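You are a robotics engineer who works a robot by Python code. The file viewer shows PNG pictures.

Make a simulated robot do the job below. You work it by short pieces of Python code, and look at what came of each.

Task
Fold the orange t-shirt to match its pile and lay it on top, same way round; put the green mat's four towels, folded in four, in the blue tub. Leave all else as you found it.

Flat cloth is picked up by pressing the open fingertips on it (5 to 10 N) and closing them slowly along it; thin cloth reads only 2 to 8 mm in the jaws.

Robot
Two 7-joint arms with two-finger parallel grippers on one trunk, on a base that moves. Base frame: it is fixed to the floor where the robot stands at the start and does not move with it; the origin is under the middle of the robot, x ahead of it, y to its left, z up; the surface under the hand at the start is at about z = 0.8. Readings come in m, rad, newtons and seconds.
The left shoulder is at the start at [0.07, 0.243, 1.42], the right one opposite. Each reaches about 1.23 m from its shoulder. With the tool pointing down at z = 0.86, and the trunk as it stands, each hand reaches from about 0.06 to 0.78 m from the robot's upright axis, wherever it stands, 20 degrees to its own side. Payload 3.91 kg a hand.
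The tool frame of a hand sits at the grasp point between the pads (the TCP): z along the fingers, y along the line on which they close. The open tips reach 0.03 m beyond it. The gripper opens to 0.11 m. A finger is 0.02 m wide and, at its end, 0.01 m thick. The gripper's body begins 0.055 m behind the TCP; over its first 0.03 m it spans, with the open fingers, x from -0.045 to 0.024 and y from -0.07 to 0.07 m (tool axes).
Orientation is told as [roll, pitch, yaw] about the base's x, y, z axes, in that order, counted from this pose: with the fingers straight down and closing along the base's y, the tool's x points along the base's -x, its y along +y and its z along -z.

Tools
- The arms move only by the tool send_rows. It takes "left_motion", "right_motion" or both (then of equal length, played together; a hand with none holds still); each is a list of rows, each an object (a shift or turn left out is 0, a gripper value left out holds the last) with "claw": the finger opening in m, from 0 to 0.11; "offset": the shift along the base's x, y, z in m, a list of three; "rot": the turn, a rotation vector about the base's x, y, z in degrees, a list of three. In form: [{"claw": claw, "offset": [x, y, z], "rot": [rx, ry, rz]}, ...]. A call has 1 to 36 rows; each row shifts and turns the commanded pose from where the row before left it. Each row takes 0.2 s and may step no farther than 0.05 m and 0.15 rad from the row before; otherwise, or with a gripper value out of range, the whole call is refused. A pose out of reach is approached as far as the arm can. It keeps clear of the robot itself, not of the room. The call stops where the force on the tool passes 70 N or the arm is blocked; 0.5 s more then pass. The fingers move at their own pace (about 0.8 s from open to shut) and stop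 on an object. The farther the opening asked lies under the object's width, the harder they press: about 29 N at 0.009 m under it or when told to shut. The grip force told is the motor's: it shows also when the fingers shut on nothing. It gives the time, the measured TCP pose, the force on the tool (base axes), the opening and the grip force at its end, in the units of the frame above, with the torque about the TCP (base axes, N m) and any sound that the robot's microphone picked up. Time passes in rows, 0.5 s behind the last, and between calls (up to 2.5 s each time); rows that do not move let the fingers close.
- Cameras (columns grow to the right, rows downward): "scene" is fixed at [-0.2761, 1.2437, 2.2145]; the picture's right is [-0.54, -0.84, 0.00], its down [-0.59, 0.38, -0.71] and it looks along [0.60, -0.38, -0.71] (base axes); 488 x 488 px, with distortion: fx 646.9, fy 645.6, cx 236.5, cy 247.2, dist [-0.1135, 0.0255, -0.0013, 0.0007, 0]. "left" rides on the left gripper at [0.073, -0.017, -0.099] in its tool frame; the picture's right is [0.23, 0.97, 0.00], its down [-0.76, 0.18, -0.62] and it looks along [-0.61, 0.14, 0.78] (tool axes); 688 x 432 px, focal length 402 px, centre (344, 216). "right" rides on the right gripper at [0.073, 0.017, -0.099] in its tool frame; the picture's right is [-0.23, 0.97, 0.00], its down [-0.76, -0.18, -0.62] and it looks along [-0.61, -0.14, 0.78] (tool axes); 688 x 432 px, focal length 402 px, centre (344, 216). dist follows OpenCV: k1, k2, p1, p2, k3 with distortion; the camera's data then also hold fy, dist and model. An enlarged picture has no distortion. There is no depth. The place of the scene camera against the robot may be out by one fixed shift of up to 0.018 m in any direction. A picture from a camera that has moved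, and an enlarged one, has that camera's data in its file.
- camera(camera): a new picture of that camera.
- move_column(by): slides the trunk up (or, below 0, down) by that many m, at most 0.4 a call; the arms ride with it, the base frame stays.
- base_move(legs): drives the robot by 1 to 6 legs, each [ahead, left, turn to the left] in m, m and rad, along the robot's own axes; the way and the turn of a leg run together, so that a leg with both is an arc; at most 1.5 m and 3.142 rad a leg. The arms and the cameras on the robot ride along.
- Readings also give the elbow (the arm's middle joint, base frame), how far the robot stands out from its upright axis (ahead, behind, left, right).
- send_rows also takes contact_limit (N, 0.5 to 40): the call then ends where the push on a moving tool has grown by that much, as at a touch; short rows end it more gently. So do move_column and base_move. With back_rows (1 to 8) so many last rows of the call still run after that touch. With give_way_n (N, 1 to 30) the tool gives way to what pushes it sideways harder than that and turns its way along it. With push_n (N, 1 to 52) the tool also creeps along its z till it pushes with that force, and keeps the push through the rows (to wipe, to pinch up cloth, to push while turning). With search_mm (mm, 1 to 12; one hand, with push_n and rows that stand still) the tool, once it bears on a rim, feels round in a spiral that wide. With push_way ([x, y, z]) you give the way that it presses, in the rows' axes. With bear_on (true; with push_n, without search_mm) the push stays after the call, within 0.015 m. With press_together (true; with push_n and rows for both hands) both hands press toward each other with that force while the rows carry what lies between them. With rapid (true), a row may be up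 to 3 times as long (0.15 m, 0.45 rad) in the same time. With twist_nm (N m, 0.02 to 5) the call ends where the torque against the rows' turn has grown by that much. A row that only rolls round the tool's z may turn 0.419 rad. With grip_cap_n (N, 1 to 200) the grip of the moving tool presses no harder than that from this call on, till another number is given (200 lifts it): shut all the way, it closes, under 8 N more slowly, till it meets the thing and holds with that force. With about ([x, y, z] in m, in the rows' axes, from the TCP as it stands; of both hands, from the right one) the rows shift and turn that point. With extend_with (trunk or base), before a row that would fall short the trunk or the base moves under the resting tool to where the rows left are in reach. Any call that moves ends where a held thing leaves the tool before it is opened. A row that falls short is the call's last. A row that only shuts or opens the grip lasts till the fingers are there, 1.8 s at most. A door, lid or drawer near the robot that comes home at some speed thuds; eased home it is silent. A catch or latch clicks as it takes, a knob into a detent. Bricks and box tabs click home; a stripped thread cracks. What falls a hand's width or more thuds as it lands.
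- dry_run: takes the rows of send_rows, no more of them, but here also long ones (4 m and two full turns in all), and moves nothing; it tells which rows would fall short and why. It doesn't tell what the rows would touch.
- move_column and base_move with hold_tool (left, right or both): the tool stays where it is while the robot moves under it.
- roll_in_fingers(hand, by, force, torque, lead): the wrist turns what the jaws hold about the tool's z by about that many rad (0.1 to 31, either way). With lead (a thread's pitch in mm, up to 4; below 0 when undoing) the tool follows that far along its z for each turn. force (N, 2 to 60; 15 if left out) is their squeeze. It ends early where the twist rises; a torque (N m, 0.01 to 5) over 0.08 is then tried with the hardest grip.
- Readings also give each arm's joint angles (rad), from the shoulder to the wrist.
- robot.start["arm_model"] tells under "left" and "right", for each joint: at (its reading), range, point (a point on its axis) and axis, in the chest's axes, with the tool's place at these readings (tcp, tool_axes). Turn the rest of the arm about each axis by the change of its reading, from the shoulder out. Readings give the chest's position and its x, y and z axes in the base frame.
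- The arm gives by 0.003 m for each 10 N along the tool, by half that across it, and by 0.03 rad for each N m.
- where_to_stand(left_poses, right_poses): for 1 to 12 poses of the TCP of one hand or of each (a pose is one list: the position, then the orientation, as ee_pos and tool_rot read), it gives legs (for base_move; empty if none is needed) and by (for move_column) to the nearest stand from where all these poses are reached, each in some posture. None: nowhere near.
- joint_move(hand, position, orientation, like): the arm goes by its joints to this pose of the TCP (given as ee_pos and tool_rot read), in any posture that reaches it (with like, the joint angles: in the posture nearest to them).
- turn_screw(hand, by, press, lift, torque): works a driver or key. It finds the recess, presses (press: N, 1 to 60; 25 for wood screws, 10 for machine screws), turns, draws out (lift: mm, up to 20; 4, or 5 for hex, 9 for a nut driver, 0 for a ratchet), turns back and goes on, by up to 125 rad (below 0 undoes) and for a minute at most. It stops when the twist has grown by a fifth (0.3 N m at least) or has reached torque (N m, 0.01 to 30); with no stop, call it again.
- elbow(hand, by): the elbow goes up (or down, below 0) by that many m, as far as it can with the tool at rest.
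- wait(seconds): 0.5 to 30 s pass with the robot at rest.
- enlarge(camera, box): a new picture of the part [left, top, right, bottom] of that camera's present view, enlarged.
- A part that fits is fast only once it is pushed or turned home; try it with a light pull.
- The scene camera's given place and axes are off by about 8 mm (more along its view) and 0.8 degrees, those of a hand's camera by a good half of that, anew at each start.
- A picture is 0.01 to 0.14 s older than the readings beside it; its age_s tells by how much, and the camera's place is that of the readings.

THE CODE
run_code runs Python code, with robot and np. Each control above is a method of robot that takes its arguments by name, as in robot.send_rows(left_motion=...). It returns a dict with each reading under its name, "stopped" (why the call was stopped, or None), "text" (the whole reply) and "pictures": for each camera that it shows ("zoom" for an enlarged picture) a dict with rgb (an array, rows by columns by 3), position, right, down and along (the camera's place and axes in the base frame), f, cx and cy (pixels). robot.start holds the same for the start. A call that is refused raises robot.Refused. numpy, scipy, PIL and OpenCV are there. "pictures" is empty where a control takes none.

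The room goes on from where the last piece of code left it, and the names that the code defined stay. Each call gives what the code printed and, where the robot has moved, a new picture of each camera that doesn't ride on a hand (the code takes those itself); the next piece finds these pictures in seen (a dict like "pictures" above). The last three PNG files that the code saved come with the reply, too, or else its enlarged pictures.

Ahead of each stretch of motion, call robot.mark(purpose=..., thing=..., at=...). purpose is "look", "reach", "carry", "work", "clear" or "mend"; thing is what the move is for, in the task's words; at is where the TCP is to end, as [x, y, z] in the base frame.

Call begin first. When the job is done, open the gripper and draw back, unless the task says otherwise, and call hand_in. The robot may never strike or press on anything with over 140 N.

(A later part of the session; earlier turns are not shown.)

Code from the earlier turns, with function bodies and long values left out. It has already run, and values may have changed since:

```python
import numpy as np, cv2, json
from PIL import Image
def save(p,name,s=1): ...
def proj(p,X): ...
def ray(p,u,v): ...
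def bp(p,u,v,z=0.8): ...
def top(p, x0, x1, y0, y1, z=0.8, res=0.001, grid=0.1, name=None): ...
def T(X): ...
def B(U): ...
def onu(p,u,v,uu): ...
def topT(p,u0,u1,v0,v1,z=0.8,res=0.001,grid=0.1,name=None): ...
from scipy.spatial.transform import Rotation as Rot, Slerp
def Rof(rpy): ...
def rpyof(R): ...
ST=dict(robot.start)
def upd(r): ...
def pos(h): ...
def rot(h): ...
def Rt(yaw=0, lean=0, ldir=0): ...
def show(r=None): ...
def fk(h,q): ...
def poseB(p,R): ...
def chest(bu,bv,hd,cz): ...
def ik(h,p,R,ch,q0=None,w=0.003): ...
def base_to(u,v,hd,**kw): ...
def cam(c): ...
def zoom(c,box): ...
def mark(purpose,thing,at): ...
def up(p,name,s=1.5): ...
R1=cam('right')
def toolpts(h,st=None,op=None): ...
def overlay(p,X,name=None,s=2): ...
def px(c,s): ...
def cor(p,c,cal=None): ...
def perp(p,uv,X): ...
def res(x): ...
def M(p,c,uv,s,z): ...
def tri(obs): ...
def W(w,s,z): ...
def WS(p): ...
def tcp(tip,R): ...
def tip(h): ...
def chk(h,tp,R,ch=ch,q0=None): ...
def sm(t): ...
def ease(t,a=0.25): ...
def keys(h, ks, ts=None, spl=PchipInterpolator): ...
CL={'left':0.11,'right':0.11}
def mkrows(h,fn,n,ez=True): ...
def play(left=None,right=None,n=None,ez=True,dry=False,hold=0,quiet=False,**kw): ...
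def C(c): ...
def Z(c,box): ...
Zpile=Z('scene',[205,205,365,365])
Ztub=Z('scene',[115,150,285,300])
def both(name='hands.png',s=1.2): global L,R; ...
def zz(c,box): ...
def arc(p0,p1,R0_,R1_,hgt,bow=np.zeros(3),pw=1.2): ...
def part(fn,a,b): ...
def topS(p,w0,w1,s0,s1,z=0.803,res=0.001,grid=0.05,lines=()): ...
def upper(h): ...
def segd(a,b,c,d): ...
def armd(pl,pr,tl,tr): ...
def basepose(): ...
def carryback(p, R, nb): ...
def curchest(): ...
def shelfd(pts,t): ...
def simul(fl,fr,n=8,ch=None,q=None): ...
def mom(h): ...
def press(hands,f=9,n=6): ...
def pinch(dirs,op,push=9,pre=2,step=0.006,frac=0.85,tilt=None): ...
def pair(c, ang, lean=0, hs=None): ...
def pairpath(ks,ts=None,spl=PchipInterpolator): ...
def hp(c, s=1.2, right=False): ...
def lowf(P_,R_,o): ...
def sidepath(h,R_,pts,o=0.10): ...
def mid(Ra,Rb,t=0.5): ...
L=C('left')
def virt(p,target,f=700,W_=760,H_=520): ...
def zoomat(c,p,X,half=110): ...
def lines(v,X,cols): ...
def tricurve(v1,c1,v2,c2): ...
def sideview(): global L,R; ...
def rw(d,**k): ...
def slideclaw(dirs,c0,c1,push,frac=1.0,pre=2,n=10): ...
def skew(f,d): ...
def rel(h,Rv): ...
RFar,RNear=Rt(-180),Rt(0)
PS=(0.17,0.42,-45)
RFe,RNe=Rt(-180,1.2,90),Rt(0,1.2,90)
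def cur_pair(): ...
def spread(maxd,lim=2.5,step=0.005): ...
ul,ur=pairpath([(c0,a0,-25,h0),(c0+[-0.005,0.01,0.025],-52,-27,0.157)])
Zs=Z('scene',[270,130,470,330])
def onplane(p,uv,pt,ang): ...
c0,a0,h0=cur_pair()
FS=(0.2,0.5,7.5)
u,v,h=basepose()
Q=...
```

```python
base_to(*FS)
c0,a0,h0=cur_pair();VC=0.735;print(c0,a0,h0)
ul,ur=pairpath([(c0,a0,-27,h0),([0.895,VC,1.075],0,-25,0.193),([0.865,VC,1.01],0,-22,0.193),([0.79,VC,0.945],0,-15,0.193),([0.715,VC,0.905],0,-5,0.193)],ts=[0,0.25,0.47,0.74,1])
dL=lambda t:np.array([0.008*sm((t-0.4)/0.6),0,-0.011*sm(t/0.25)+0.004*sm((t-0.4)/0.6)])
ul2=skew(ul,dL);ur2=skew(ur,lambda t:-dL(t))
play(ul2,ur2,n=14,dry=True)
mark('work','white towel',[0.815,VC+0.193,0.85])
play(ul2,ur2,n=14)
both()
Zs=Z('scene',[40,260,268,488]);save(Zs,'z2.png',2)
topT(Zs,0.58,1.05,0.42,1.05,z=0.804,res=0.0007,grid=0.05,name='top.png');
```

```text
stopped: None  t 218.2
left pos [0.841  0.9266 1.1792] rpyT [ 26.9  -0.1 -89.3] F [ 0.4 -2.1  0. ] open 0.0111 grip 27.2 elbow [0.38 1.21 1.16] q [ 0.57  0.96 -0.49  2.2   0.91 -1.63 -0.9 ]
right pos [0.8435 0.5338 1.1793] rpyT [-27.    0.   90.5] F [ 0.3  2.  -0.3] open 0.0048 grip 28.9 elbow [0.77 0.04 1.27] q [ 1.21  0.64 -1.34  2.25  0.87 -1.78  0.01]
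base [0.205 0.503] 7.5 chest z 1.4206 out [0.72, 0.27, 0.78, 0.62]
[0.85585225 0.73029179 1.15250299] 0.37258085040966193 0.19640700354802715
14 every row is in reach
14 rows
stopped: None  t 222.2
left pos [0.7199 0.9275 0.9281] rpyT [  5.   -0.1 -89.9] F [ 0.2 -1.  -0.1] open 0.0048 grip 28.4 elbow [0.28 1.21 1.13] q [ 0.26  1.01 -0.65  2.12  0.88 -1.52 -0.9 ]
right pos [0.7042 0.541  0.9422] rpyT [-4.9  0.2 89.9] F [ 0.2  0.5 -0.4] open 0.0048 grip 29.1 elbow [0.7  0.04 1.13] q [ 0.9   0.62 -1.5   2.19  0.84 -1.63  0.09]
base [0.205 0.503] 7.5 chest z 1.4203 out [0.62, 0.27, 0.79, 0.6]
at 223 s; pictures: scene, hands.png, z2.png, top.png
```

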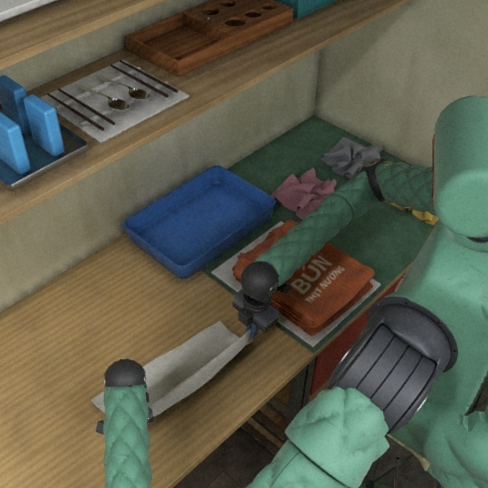

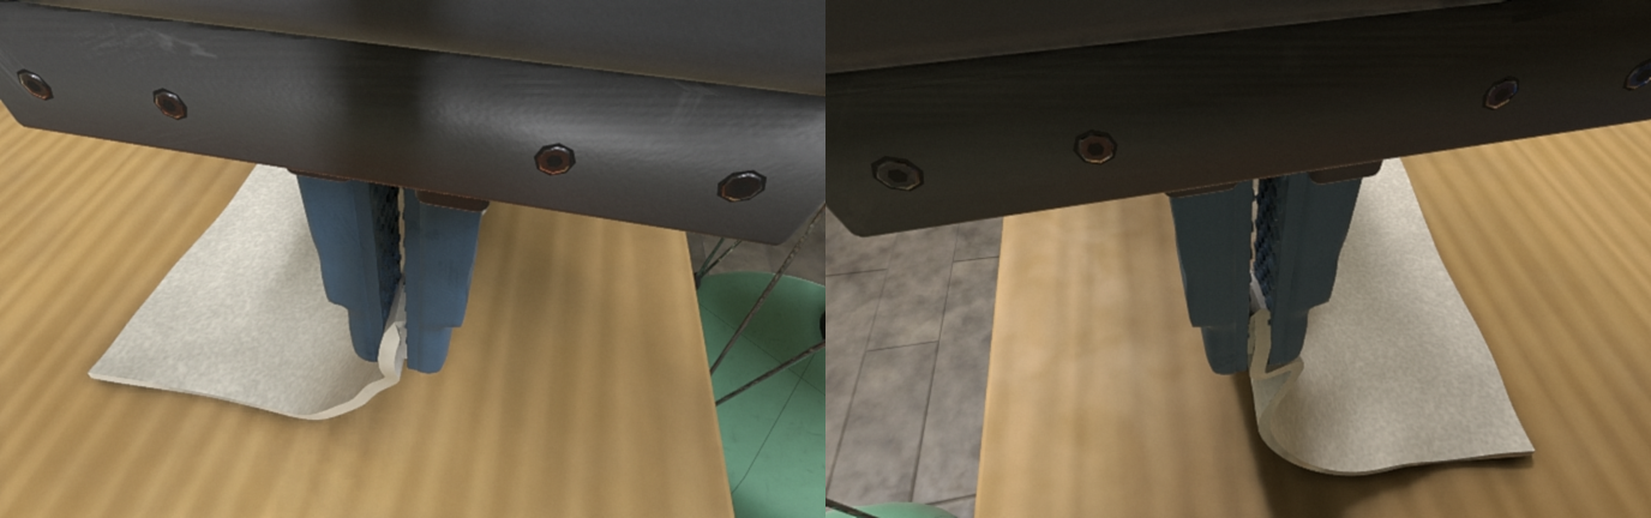

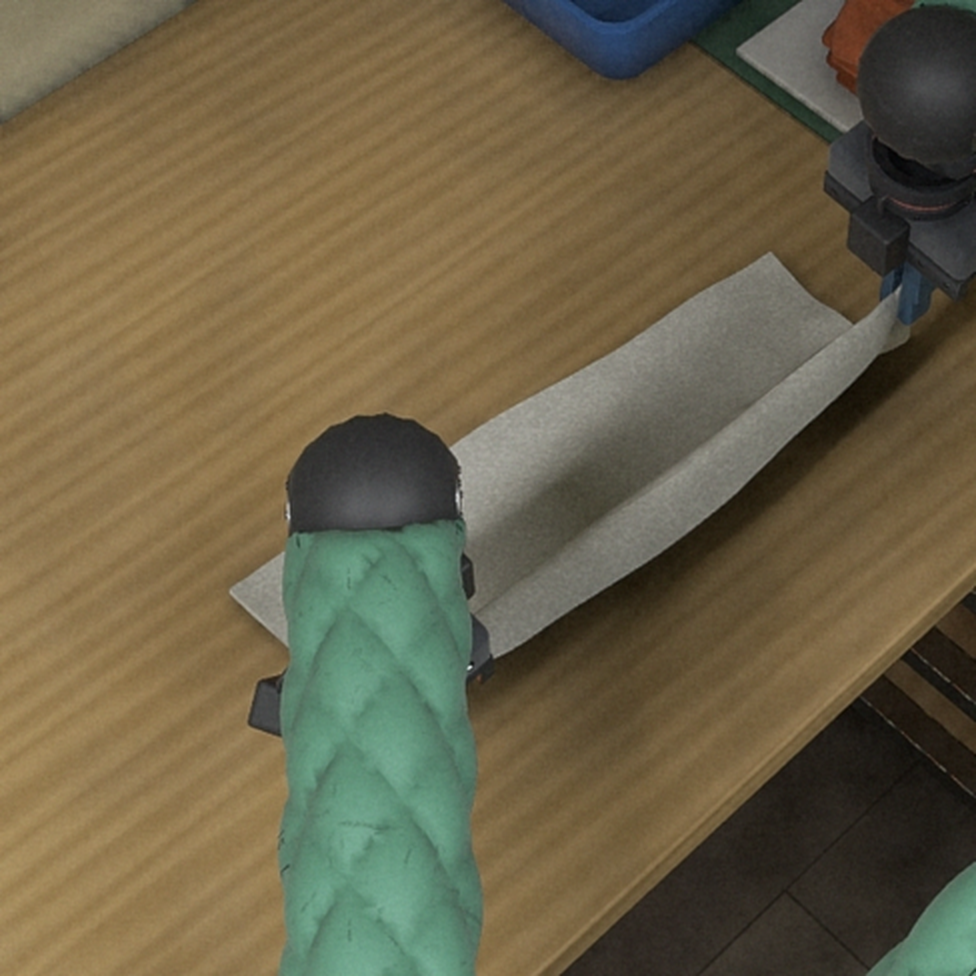

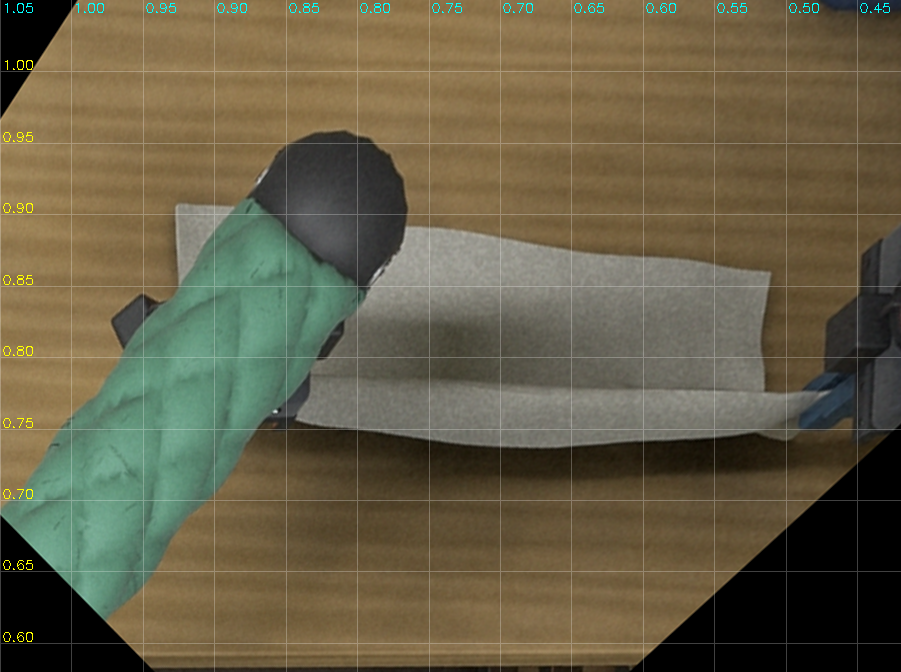

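```python
def hands_to(pl,pr,lean,ang=None):
    d=np.array(pl)-np.array(pr);a=np.degrees(np.arctan2(d[1],d[0]))-90 if ang is None else ang
    return Rt(a-90,lean,a),Rt(a+90,lean,a)
def foldover(pl,pr,lean=42,lift=0.018):
    Rl,Rr=hands_to(pl,pr,lean);out=[]
    for h,p,R_ in(('left',pl,Rl),('right',pr,Rr)):
        p0=tip(h);p=np.array(p);m=lambda t,dz:np.r_[(p0+(p-p0)*t)[:2],p[2]+(p0[2]-p[2])*dz]
        out.append(keys(h,[(m(0.35,0.93),mid(rot(h),R_,0.35)),(m(0.72,0.52),mid(rot(h),R_,0.75)),(p,R_)],ts=[0.33,0.68,1]))
    return out
fl,fr=foldover([0.879,0.913,0.823],[0.831,0.530,0.823])
play(fl,fr,n=10,dry=True)
play(fl,fr,n=10)
both()
Zs=Z('scene',[70,280,258,468]);save(Zs,'z2.png',2)
```

```text
10 every row is in reach
10 rows
stopped: None  t 225.6
left pos [0.8996 0.9101 0.8451] rpyT [-41.7   0.  -97.7] F [-0.5 -0.4  0.4] open 0.0048 grip 29.2 elbow [0.59 1.08 1.18] q [ 1.    0.61 -1.43  1.22  1.44 -1.91 -1.2 ]
right pos [0.8511 0.5275 0.8444] rpyT [41.8  0.1 83. ] F [ 0.2  0.1 -0.1] open 0.0046 grip 28.1 elbow [0.71 0.1  1.1 ] q [ 0.85  0.5  -1.32  1.46  1.63 -1.67 -0.4 ]
base [0.205 0.503] 7.5 chest z 1.4204 out [0.94, 0.27, 0.61, 0.56]
at 226 s; pictures: scene, hands.png, z2.png
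```

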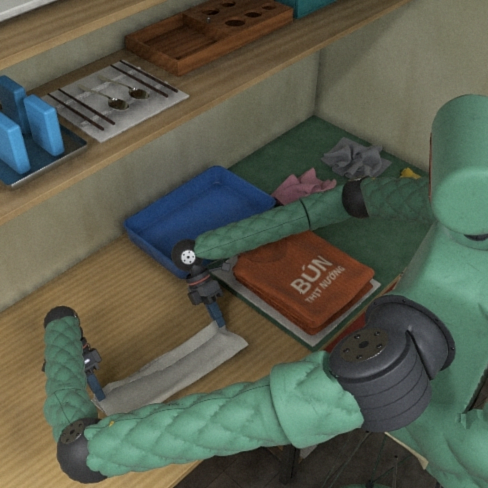

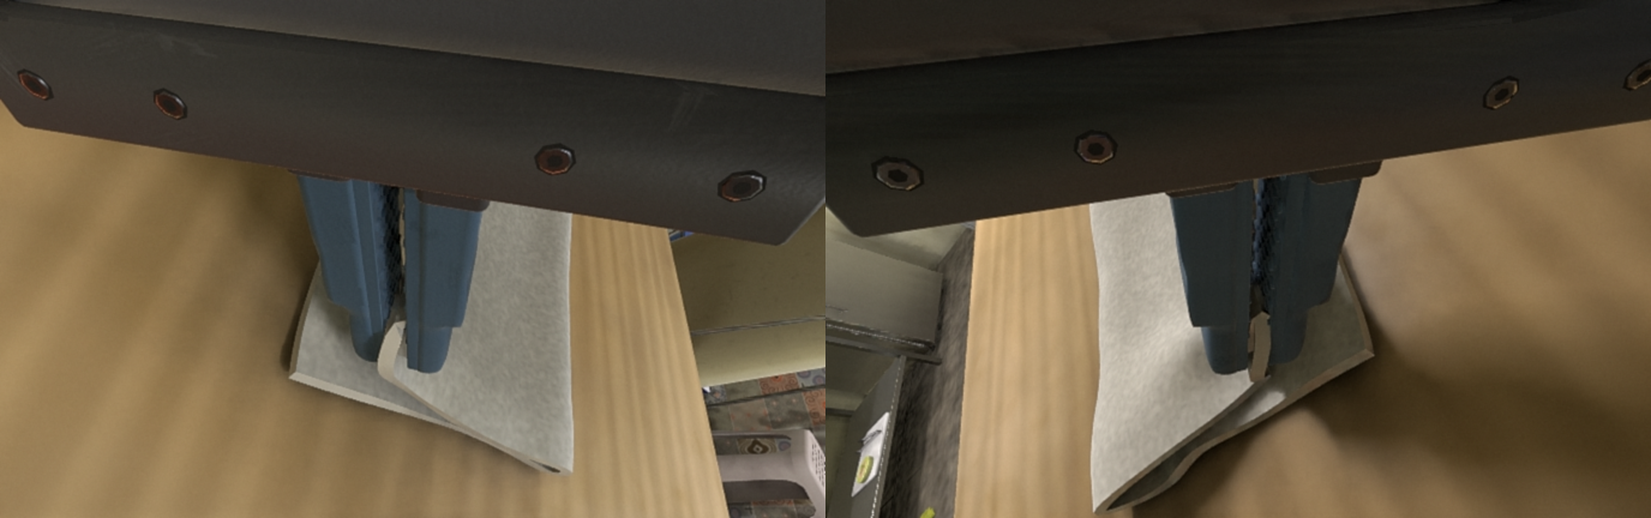

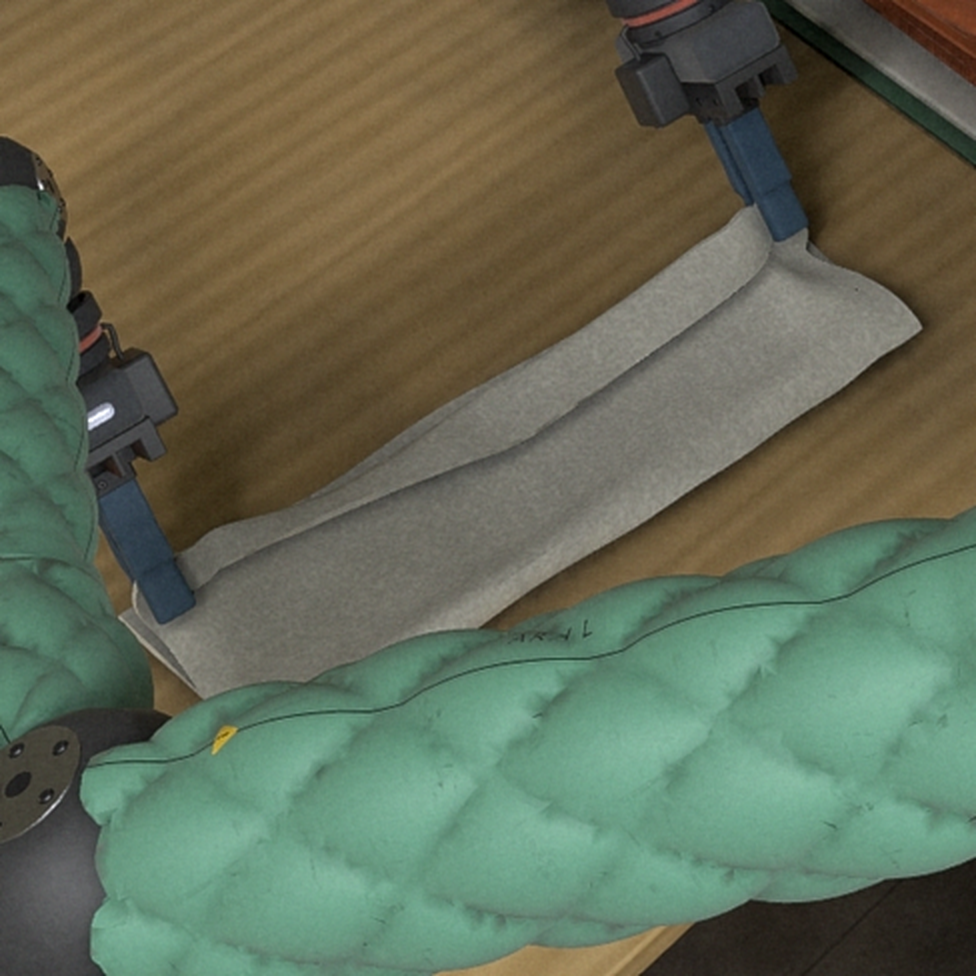

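```python
def fwd(h):
    z=-rot(h)[:,2].copy();z[2]=0;return z/np.linalg.norm(z)
def letgo(h):
    p=tip(h);f=fwd(h);u_=upper(h)
    return keys(h,[(p+u_*0.014,None,0.032),(p+u_*0.022+f*0.03+[0,0,0.006],None,0.05)],ts=[0.5,1])
mark('clear','white towel',pos('left')+[0.02,0,0.025])
play(letgo('left'),letgo('right'),n=5,ez=False)
both()
Zs=Z('scene',[70,280,258,468]);save(Zs,'z2.png',2)
```

```text
5 rows
stopped: None  t 227.4
left pos [0.9126 0.9086 0.8659] rpyT [-41.7  -0.1 -97.7] F [ 0.2 -0.1  0.3] open 0.0502 grip 0.0 elbow [0.61 1.09 1.21] q [ 1.1   0.61 -1.57  1.21  1.55 -1.86 -1.2 ]
right pos [0.8643 0.5266 0.865 ] rpyT [42.   0.  82.5] F [-0.   0.3 -0.2] open 0.0502 grip 0.1 elbow [0.71 0.1  1.11] q [ 0.87  0.5  -1.3   1.46  1.65 -1.7  -0.39]
base [0.205 0.503] 7.5 chest z 1.4211 out [0.95, 0.27, 0.61, 0.56]
at 228 s; pictures: scene, hands.png, z2.png
```

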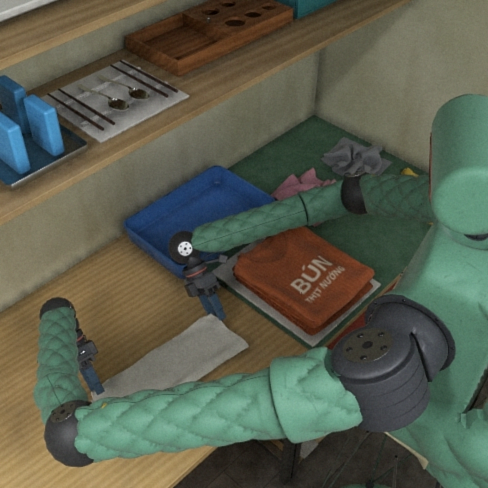

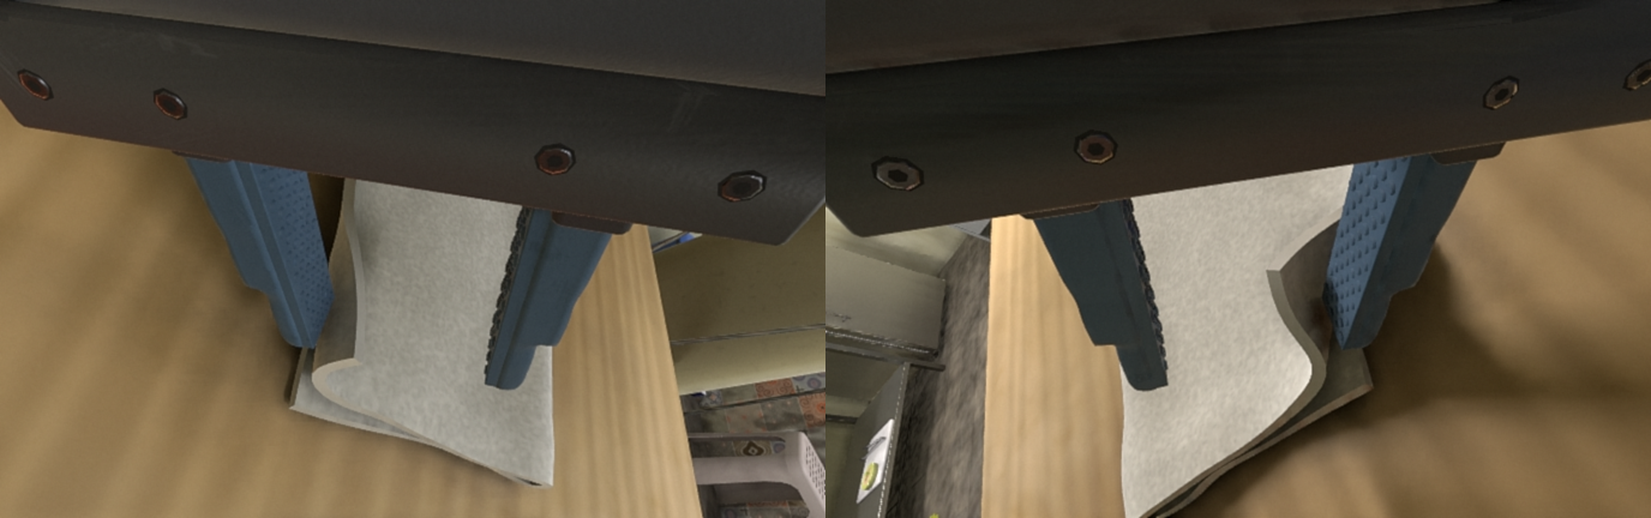

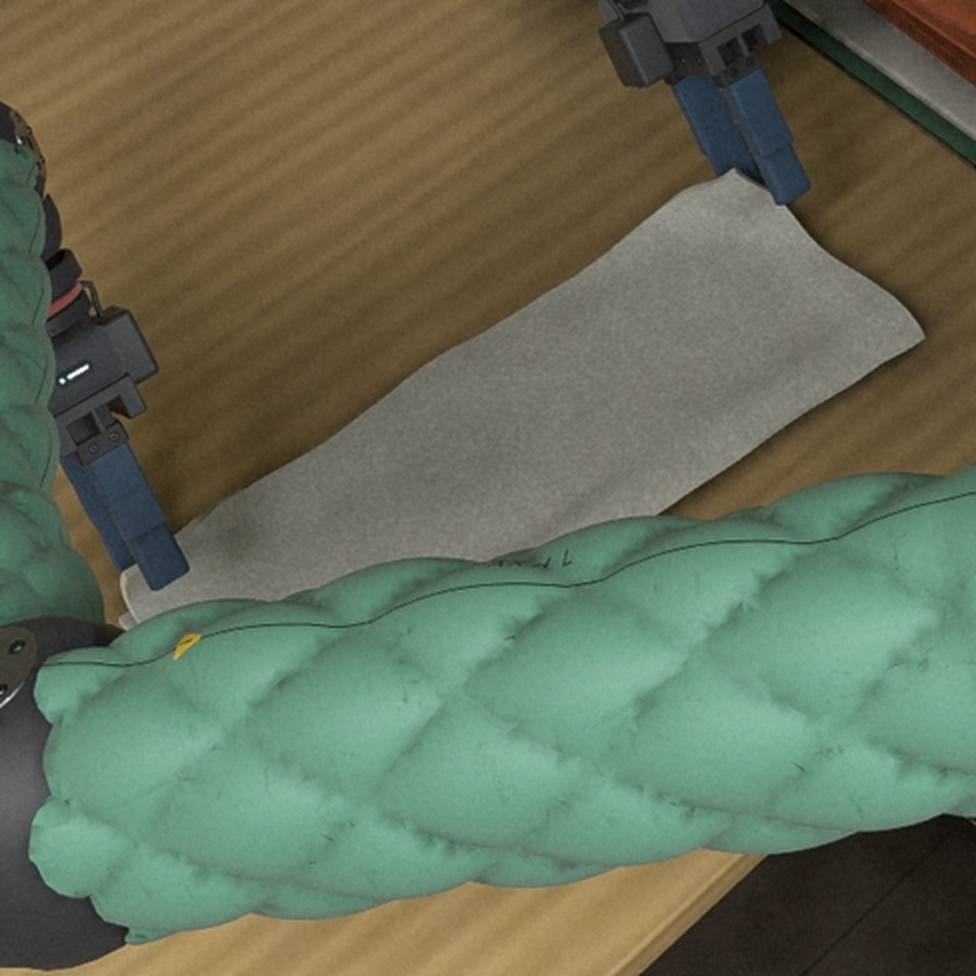

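```python
def sweepkeys(h,ang,zs=0.8125,op=0.05,back=0.0,ln=0.05):
    f=np.array([np.cos(np.radians(ang)),np.sin(np.radians(ang)),0]);p=tip(h);Rv=Rt(ang+(-90 if h=='left' else 90),0,0)
    a=np.r_[(p+f*back)[:2],zs]
    return [(a+[0,0,0.004],Rv,op),(a+f*ln*0.4,Rv,op),(a+f*ln,Rv,op)]
AN=-7
kl=sweepkeys('left',AN);kr=sweepkeys('right',AN)
cen=np.array([0.815,0.718,0.0])
RC=Rt(AN)
fl=keys('left',kl+[(kl[-1][0]+[-0.01,0.03,0.05],None,0.05),(np.array([0.86,1.02,0.93]),None,0.05)],ts=[0.27,0.36,0.48,0.62,1])
fr=keys('right',kr+[(kr[-1][0]+[-0.01,0.03,0.05],mid(kr[-1][1],RC,0.2),0.06),(cen+[-0.01,0,0.885],RC,0.07)],ts=[0.27,0.36,0.48,0.62,1])
mark('work','white towel',kr[-1][0]+[0,0,0.03])
play(fl,fr,ez=False)
R=C('right');up(R,'right.png')
Zs=Z('scene',[70,280,258,468])
Image.fromarray(np.hstack([topT(p,0.65,1.0,0.45,1.0,z=0.81,res=0.0007,grid=0.05) for p in(Zs,R)])).save('top.png')
R1c=cor(R1,'right')
def lineuz(obs):
    # line along v seen in several pictures -> (u,z)
    Am=[];b=[]
    for p,uv in obs:
        o=T(p['position']);d=T(ray(p,*uv));n=np.array([-d[2],d[0]]);n/=np.linalg.norm(n);Am.append(n);b.append(n@o[[0,2]])
    return np.linalg.lstsq(np.array(Am),np.array(b),rcond=None)[0].round(4)
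print('near rim inner edge',lineuz([(Ztub,px((420,712),2)),(Ztub,px((890,375),2)),(R1c,px((0,541),2)),(R1c,px((500,455),2))]))
for z_ in(0.865,0.875):print(z_,[T(bp(Ztub,*px(c,2),z_))[:2].round(3) for c in[(200,594),(650,545),(750,250),(330,310)]])
print('floor',[T(bp(Ztub,*px(c,2),0.807))[:2].round(3) for c in[(125,530),(590,250),(400,370),(800,380)]])
```

```text
23 rows
stopped: None  t 233.5
left pos [0.8604 1.0197 0.9598] rpyT [ -0.2  -0.4 -96.6] F [ 0.1 -0.   0.3] open 0.0502 grip 0.0 elbow [0.43 1.24 1.3 ] q [ 1.09  1.09 -1.45  1.77  1.29 -1.31 -1.12]
right pos [0.8052 0.7176 0.9148] rpyT [-0.3  0.  -6.6] F [-0.  -0.2 -0.2] open 0.0702 grip 0.1 elbow [0.69 0.23 1.04] q [ 0.75  0.23 -1.21  1.73  0.78 -1.77  1.52]
base [0.205 0.503] 7.5 chest z 1.4204 out [0.79, 0.27, 0.8, 0.41]
near rim inner edge [1.0837 0.8104]
0.865 [array([1.187, 0.485]), array([1.044, 0.291]), array([1.179, 0.074]), array([1.313, 0.282])]
0.875 [array([1.179, 0.491]), array([1.037, 0.299]), array([1.171, 0.083]), array([1.303, 0.29 ])]
floor [array([1.306, 0.447]), array([1.297, 0.091]), array([1.297, 0.247]), array([1.124, 0.088])]
at 234 s; pictures: scene, right.png, top.png
```

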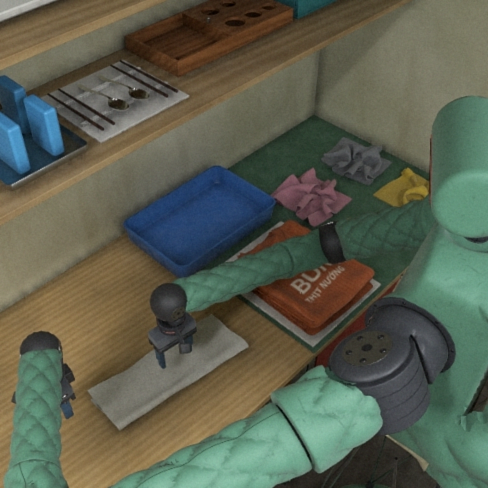

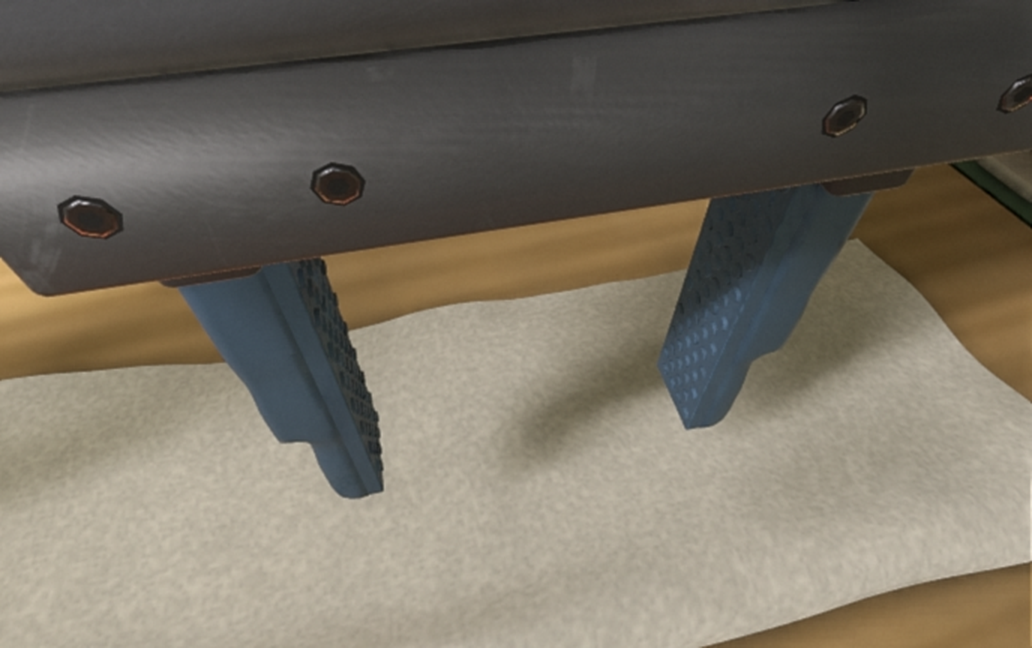

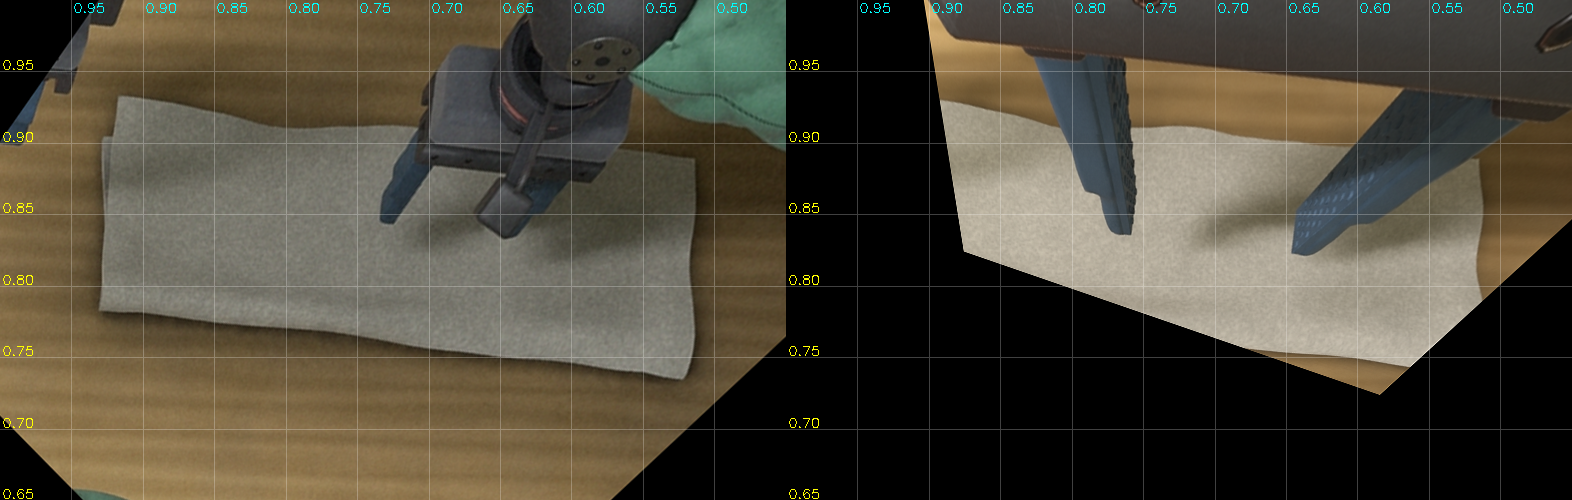

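```python
fA=np.array([np.cos(np.radians(AN)),np.sin(np.radians(AN)),0])
REl,REr=Rt(AN-90,7,AN),Rt(AN+90,7,AN)
gl=np.array([0.926,0.900,0.812]);gr=np.array([0.884,0.532,0.812])
mark('mend','white towel',gl+[0,0,0.022])
play(keys('left',[(gl+[-0.005,0.02,0.06],REl,0.034),(gl+[0,0,0.012],REl,0.034)],ts=[0.7,1]),keys('right',[(gr+[-0.01,0.015,0.065],mid(rot('right'),REr,0.9),0.036),(gr+[0,0,0.012],REr,0.036)],ts=[0.75,1]),quiet=True)
both()
Image.fromarray(np.hstack([topT(L,0.82,1.0,0.84,0.98,z=0.807,res=0.0003,grid=0.02),topT(R,0.78,0.96,0.46,0.60,z=0.807,res=0.0003,grid=0.02)])).save('top.png')
```

```text
Traceback (most recent call last):
  File "code79", line 8, in <module>
    Image.fromarray(np.hstack([topT(L,0.82,1.0,0.84,0.98,z=0.807,res=0.0003,grid=0.02),topT(R,0.78,0.96,0.46,0.60,z=0.807,res=0.0003,grid=0.02)])).save('top.png')
                    ~~~~~~~~~^^^^^^^^^^^^^^^^^^^^^^^^^^^^^^^^^^^^^^^^^^^^^^^^^^^^^^^^^^^^^^^^^^^^^^^^^^^^^^^^^^^^^^^^^^^^^^^^^^^^^^^^^^^^^^^^^^^^
ValueError: all the input array dimensions except for the concatenation axis must match exactly, but along dimension 0, the array at index 0 has size 601 and the array at index 1 has size 600
at 238 s; pictures: scene, hands.png
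```

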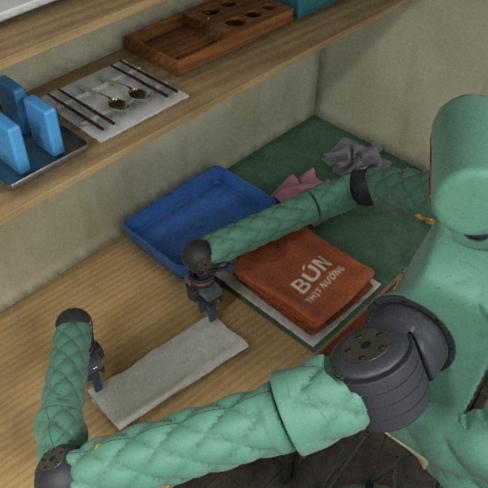

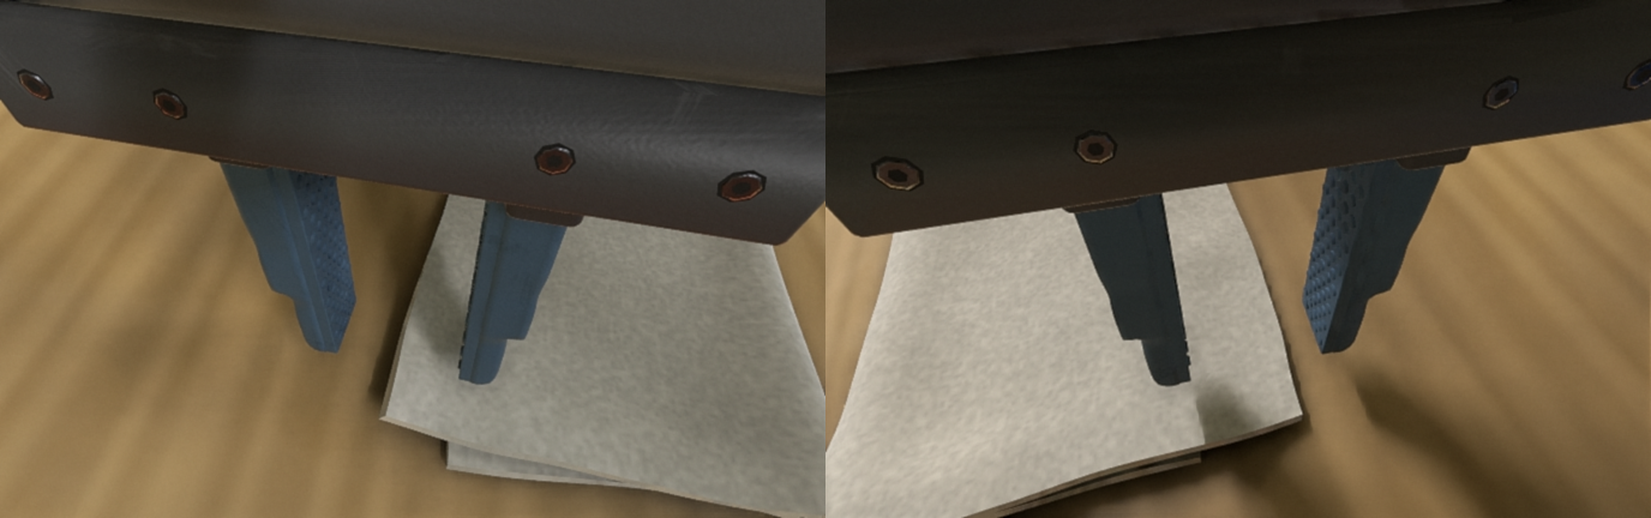

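```python
def hcat(ims):
    H=max(i.shape[0] for i in ims);return np.hstack([np.pad(i,((0,H-i.shape[0]),(0,0),(0,0))) for i in ims])
Zs=Z('scene',[70,280,258,468]);save(Zs,'z2.png',2)
for nm,p,c,r_ in[('L top',L,(382,417),False),('L bottom',L,(448,466),False),('R top',R,(1301,415),True),('R bottom',R,(1199,458),True)]:
    print(nm,[T(bp(p,*hp(c,right=r_),z_))[:2].round(4) for z_ in(0.804,0.81,0.816)])
Image.fromarray(hcat([topT(L,0.82,1.0,0.84,0.98,z=0.807,res=0.0003,grid=0.02),topT(R,0.78,0.96,0.46,0.60,z=0.807,res=0.0003,grid=0.02)])).save('top.png');show()
```

```text
L top [array([0.9289, 0.9176]), array([0.929 , 0.9196]), array([0.9292, 0.9217])]
L bottom [array([0.9071, 0.9295]), array([0.9081, 0.931 ]), array([0.9091, 0.9326])]
R top [array([0.8903, 0.5125]), array([0.8896, 0.5106]), array([0.8888, 0.5086])]
R bottom [array([0.8571, 0.512 ]), array([0.8577, 0.5101]), array([0.8583, 0.5082])]
left pos [0.9296 0.8989 0.8543] rpyT [ -6.8   0.2 -97.2] F [-0.2  0.   0.2] open 0.0352 grip 0.1 elbow [0.55 1.15 1.22] q [ 1.05  0.78 -1.5   1.51  1.26 -1.35 -1.06]
right pos [0.8873 0.5316 0.8537] rpyT [ 7.2  0.1 83. ] F [ 0.1 -0.1 -0.1] open 0.0372 grip 0.0 elbow [0.71 0.07 1.13] q [ 0.9   0.56 -1.38  1.68  1.1  -1.48 -0.22]
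base [0.205 0.503] 7.5 chest z 1.4209 out [0.86, 0.27, 0.68, 0.58]
at 238 s; pictures: z2.png, top.png
```

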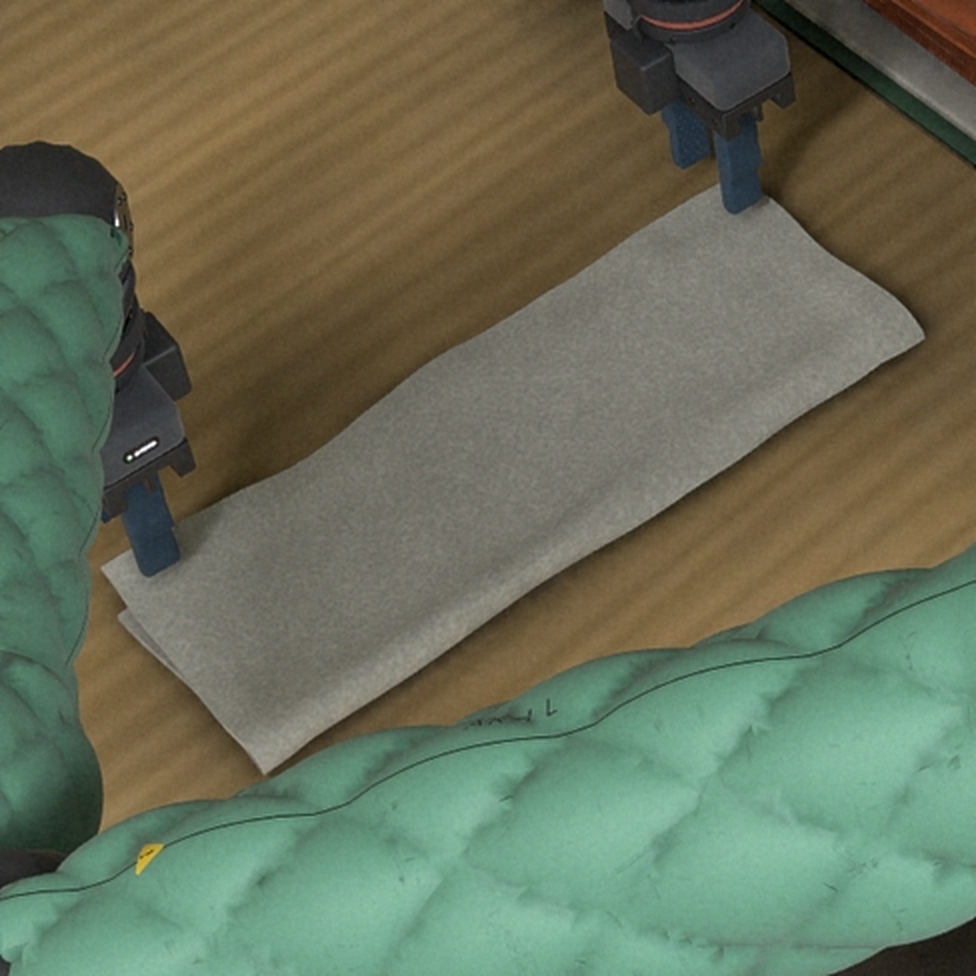

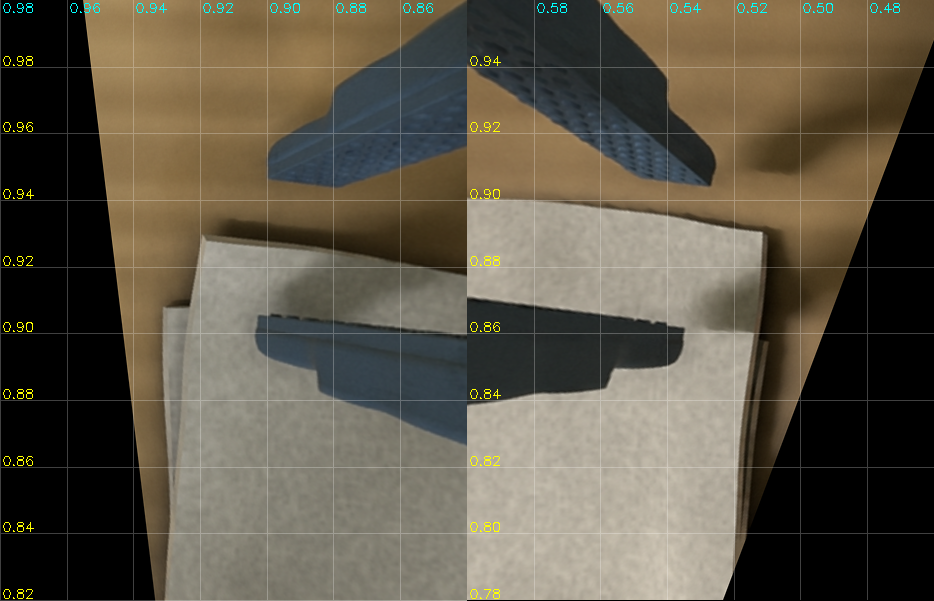

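```python
play(keys('left',[([0.9245,0.903,0.809],REl)]),keys('right',[([0.882,0.529,0.809],REr)]),n=2,quiet=True)
pinch({'left':-fA,'right':-fA},0.036,push=5,pre=6,frac=0.9)
print(tip('left'),tip('right'))
Image.fromarray(np.hstack([zz('left',[204,20,524,220]),zz('right',[164,20,484,220])])).save('z.png')
```

```text
stopped: None  t 242.2
left pos [0.9142 0.9048 0.8358] rpyT [ -7.3  -0.1 -96.7] F [ 1.5 -0.3  3.6] open 0.0027 grip 29.7 elbow [0.54 1.15 1.21] q [ 1.02  0.79 -1.5   1.52  1.25 -1.34 -1.06]
right pos [0.8711 0.53   0.8342] rpyT [ 6.9 -0.  82.9] F [ 2.2 -0.5  6.5] open 0.0075 grip 3.0 elbow [0.7  0.07 1.12] q [ 0.87  0.56 -1.39  1.69  1.07 -1.46 -0.21]
base [0.205 0.503] 7.5 chest z 1.421 out [0.85, 0.27, 0.69, 0.58]
[0.91037905 0.90515032 0.80604167] [0.86753102 0.53046453 0.80441574]
at 242 s; pictures: scene, z.png
```

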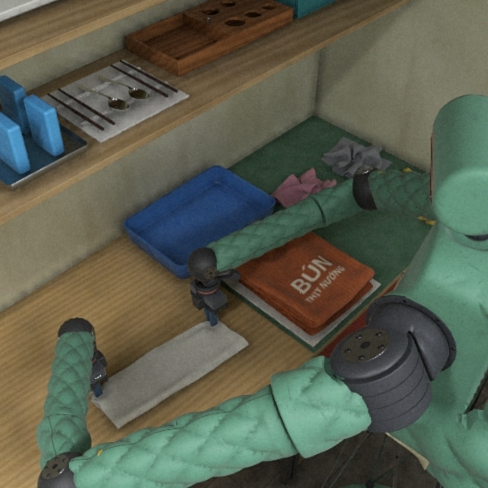

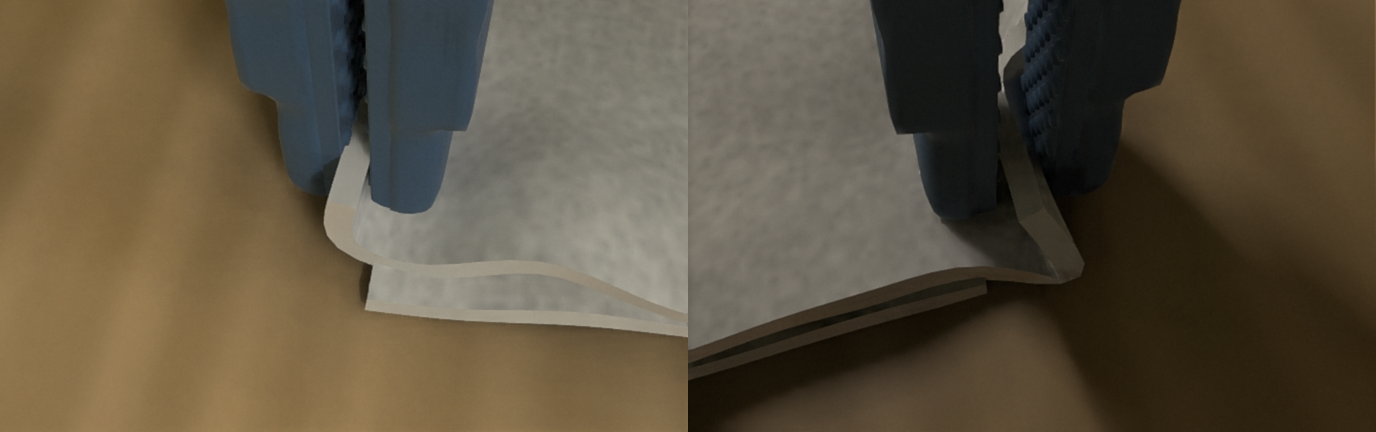

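```python
import inspect
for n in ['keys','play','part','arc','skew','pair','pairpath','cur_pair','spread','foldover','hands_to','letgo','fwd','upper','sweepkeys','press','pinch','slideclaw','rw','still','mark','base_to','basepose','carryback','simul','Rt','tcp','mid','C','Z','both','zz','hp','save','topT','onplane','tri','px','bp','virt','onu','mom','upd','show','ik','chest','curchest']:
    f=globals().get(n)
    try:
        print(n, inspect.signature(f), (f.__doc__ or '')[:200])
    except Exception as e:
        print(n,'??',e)
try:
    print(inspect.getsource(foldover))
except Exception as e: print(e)
print(tip('left'),tip('right'),CL)
both()
```

```text
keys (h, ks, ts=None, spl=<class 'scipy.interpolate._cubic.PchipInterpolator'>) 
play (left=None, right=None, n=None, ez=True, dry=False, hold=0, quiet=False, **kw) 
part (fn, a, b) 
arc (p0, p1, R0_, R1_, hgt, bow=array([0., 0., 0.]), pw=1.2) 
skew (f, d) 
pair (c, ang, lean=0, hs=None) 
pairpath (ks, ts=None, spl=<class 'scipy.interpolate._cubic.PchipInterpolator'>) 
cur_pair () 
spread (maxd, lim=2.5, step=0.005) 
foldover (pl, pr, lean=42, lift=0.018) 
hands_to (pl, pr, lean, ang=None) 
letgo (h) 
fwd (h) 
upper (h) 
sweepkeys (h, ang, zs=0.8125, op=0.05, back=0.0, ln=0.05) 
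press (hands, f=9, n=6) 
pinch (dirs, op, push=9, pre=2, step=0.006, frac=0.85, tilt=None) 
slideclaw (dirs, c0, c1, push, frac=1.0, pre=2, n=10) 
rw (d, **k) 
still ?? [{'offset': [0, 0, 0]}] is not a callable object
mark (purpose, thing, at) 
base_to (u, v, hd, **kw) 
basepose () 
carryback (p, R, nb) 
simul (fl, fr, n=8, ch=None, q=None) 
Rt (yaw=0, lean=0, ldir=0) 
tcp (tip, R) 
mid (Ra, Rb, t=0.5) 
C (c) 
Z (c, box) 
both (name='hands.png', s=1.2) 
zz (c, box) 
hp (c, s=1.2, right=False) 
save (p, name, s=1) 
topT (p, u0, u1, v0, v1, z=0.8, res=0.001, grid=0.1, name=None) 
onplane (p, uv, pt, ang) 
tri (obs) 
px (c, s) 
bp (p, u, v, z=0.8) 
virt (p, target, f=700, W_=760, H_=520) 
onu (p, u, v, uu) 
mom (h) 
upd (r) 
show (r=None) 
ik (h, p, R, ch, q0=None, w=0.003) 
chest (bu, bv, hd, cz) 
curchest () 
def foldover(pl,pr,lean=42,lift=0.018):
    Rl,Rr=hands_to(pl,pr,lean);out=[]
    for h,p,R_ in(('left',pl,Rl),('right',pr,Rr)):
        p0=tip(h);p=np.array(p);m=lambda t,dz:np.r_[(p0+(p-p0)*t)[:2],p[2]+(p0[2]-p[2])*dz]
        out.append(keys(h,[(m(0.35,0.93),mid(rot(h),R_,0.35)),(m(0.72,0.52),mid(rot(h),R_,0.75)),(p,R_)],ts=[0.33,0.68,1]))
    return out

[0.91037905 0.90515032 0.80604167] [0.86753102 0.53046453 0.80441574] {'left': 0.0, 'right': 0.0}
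at 242 s; pictures: hands.png
```

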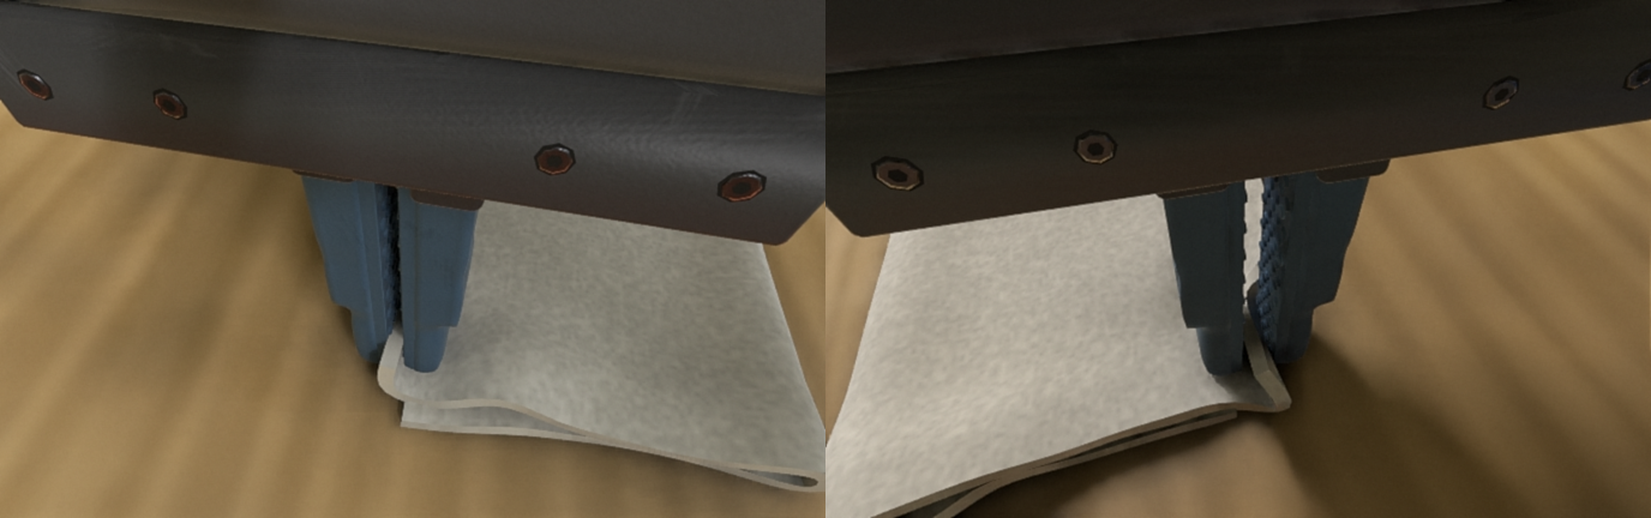

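```python
print(RFar.round(2),RNear.round(2),RFe.round(2),RNe.round(2),PS,FS,Ztub,Zpile)
save(C('scene'),'scene.png',2)
```

```text
[[ 1.  0.  0.]
 [ 0. -1.  0.]
 [ 0.  0. -1.]] [[-1.  0.  0.]
 [ 0.  1.  0.]
 [ 0.  0. -1.]] [[ 1.    0.   -0.  ]
 [ 0.   -1.   -0.02]
 [-0.    0.02 -1.  ]] [[-1.   -0.   -0.  ]
 [ 0.    1.   -0.02]
 [ 0.   -0.02 -1.  ]] (0.17, 0.42, -45) (0.2, 0.5, 7.5) {'position': array([-0.27297706,  1.26824791,  2.23609442]), 'right': array([-0.53358701, -0.84572575,  0.00268924]), 'down': array([-0.59779414,  0.37491575, -0.70854581]), 'along': array([ 0.59821631, -0.37972204, -0.70565122]), 'f': 1847.3, 'cx': 349.1, 'cy': 307.8, 'age_s': 0.03, 'rgb': array([[[123, 104,  73],
        [122, 104,  75],
        [123, 106,  73],
        ...,
        [ 37,  55,  39],
        [ 45,  58,  44],
        [ 44,  61,  44]],

       [[126, 109,  75],
        [123, 107,  76],
        [124, 106,  74],
        ...,
        [ 40,  57,  41],
        [ 43,  58,  44],
        [ 45,  59,  45]],

       [[126, 109,  77],
        [124, 108,  74],
        [122, 104,  74],
        ...,
        [ 43,  60,  45],
        [ 44,  59,  44],
        [ 46,  61,  48]],

       ...,

       [[141,  75,  49],
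        [139,  74,  47],
        [141,  77,  48],
        ...,
        [ 84,  40,  18],
        [102,  52,  29],
        [127,  73,  51]],

       [[142,  78,  52],
        [140,  77,  49],
        [138,  76,  47],
        ...,
        [ 83,  40,  20],
        [ 84,  36,  17],
        [ 97,  50,  28]],

       [[142,  77,  51],
        [140,  75,  48],
        [139,  78,  49],
        ...,
        [ 83,  37,  21],
        [ 84,  37,  20],
        [ 77,  33,  17]]], shape=(488, 488, 3), dtype=uint8), 'cal': True} {'position': array([-0.27297706,  1.26824791,  2.23609442]), 'right': array([-0.53358701, -0.84572575,  0.00268924]), 'down': array([-0.59779414,  0.37491575, -0.70854581]), 'along': array([ 0.59821631, -0.37972204, -0.70565122]), 'f': 1954.7, 'cx': 96.0, 'cy': 128.0, 'age_s': 0.03, 'rgb': array([[[ 39,  63, 100],
        [ 36,  62, 101],
        [ 36,  60, 101],
        ...,
        [131, 129, 120],
        [136, 135, 126],
        [133, 132, 122]],

       [[ 34,  58,  98],
        [ 38,  63, 102],
        [ 38,  64, 102],
        ...,
        [131, 129, 122],
        [134, 133, 126],
        [134, 134, 126]],

       [[ 38,  65, 105],
        [ 40,  65, 105],
        [ 38,  65, 101],
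        ...,
        [140, 138, 131],
        [135, 133, 126],
        [130, 130, 122]],

       ...,

       [[110,  57,  36],
        [108,  57,  37],
        [103,  54,  33],
        ...,
        [ 27,  27,  26],
        [ 28,  28,  27],
        [ 33,  36,  33]],

       [[109,  58,  37],
        [104,  55,  37],
        [ 99,  51,  32],
        ...,
        [ 29,  31,  30],
        [ 26,  27,  27],
        [ 27,  28,  24]],

       [[100,  53,  35],
        [ 96,  47,  31],
        [ 92,  43,  26],
        ...,
        [ 23,  25,  25],
        [ 19,  21,  22],
        [ 23,  23,  22]]], shape=(488, 488, 3), dtype=uint8), 'cal': True}
at 242 s; pictures: scene.png
```

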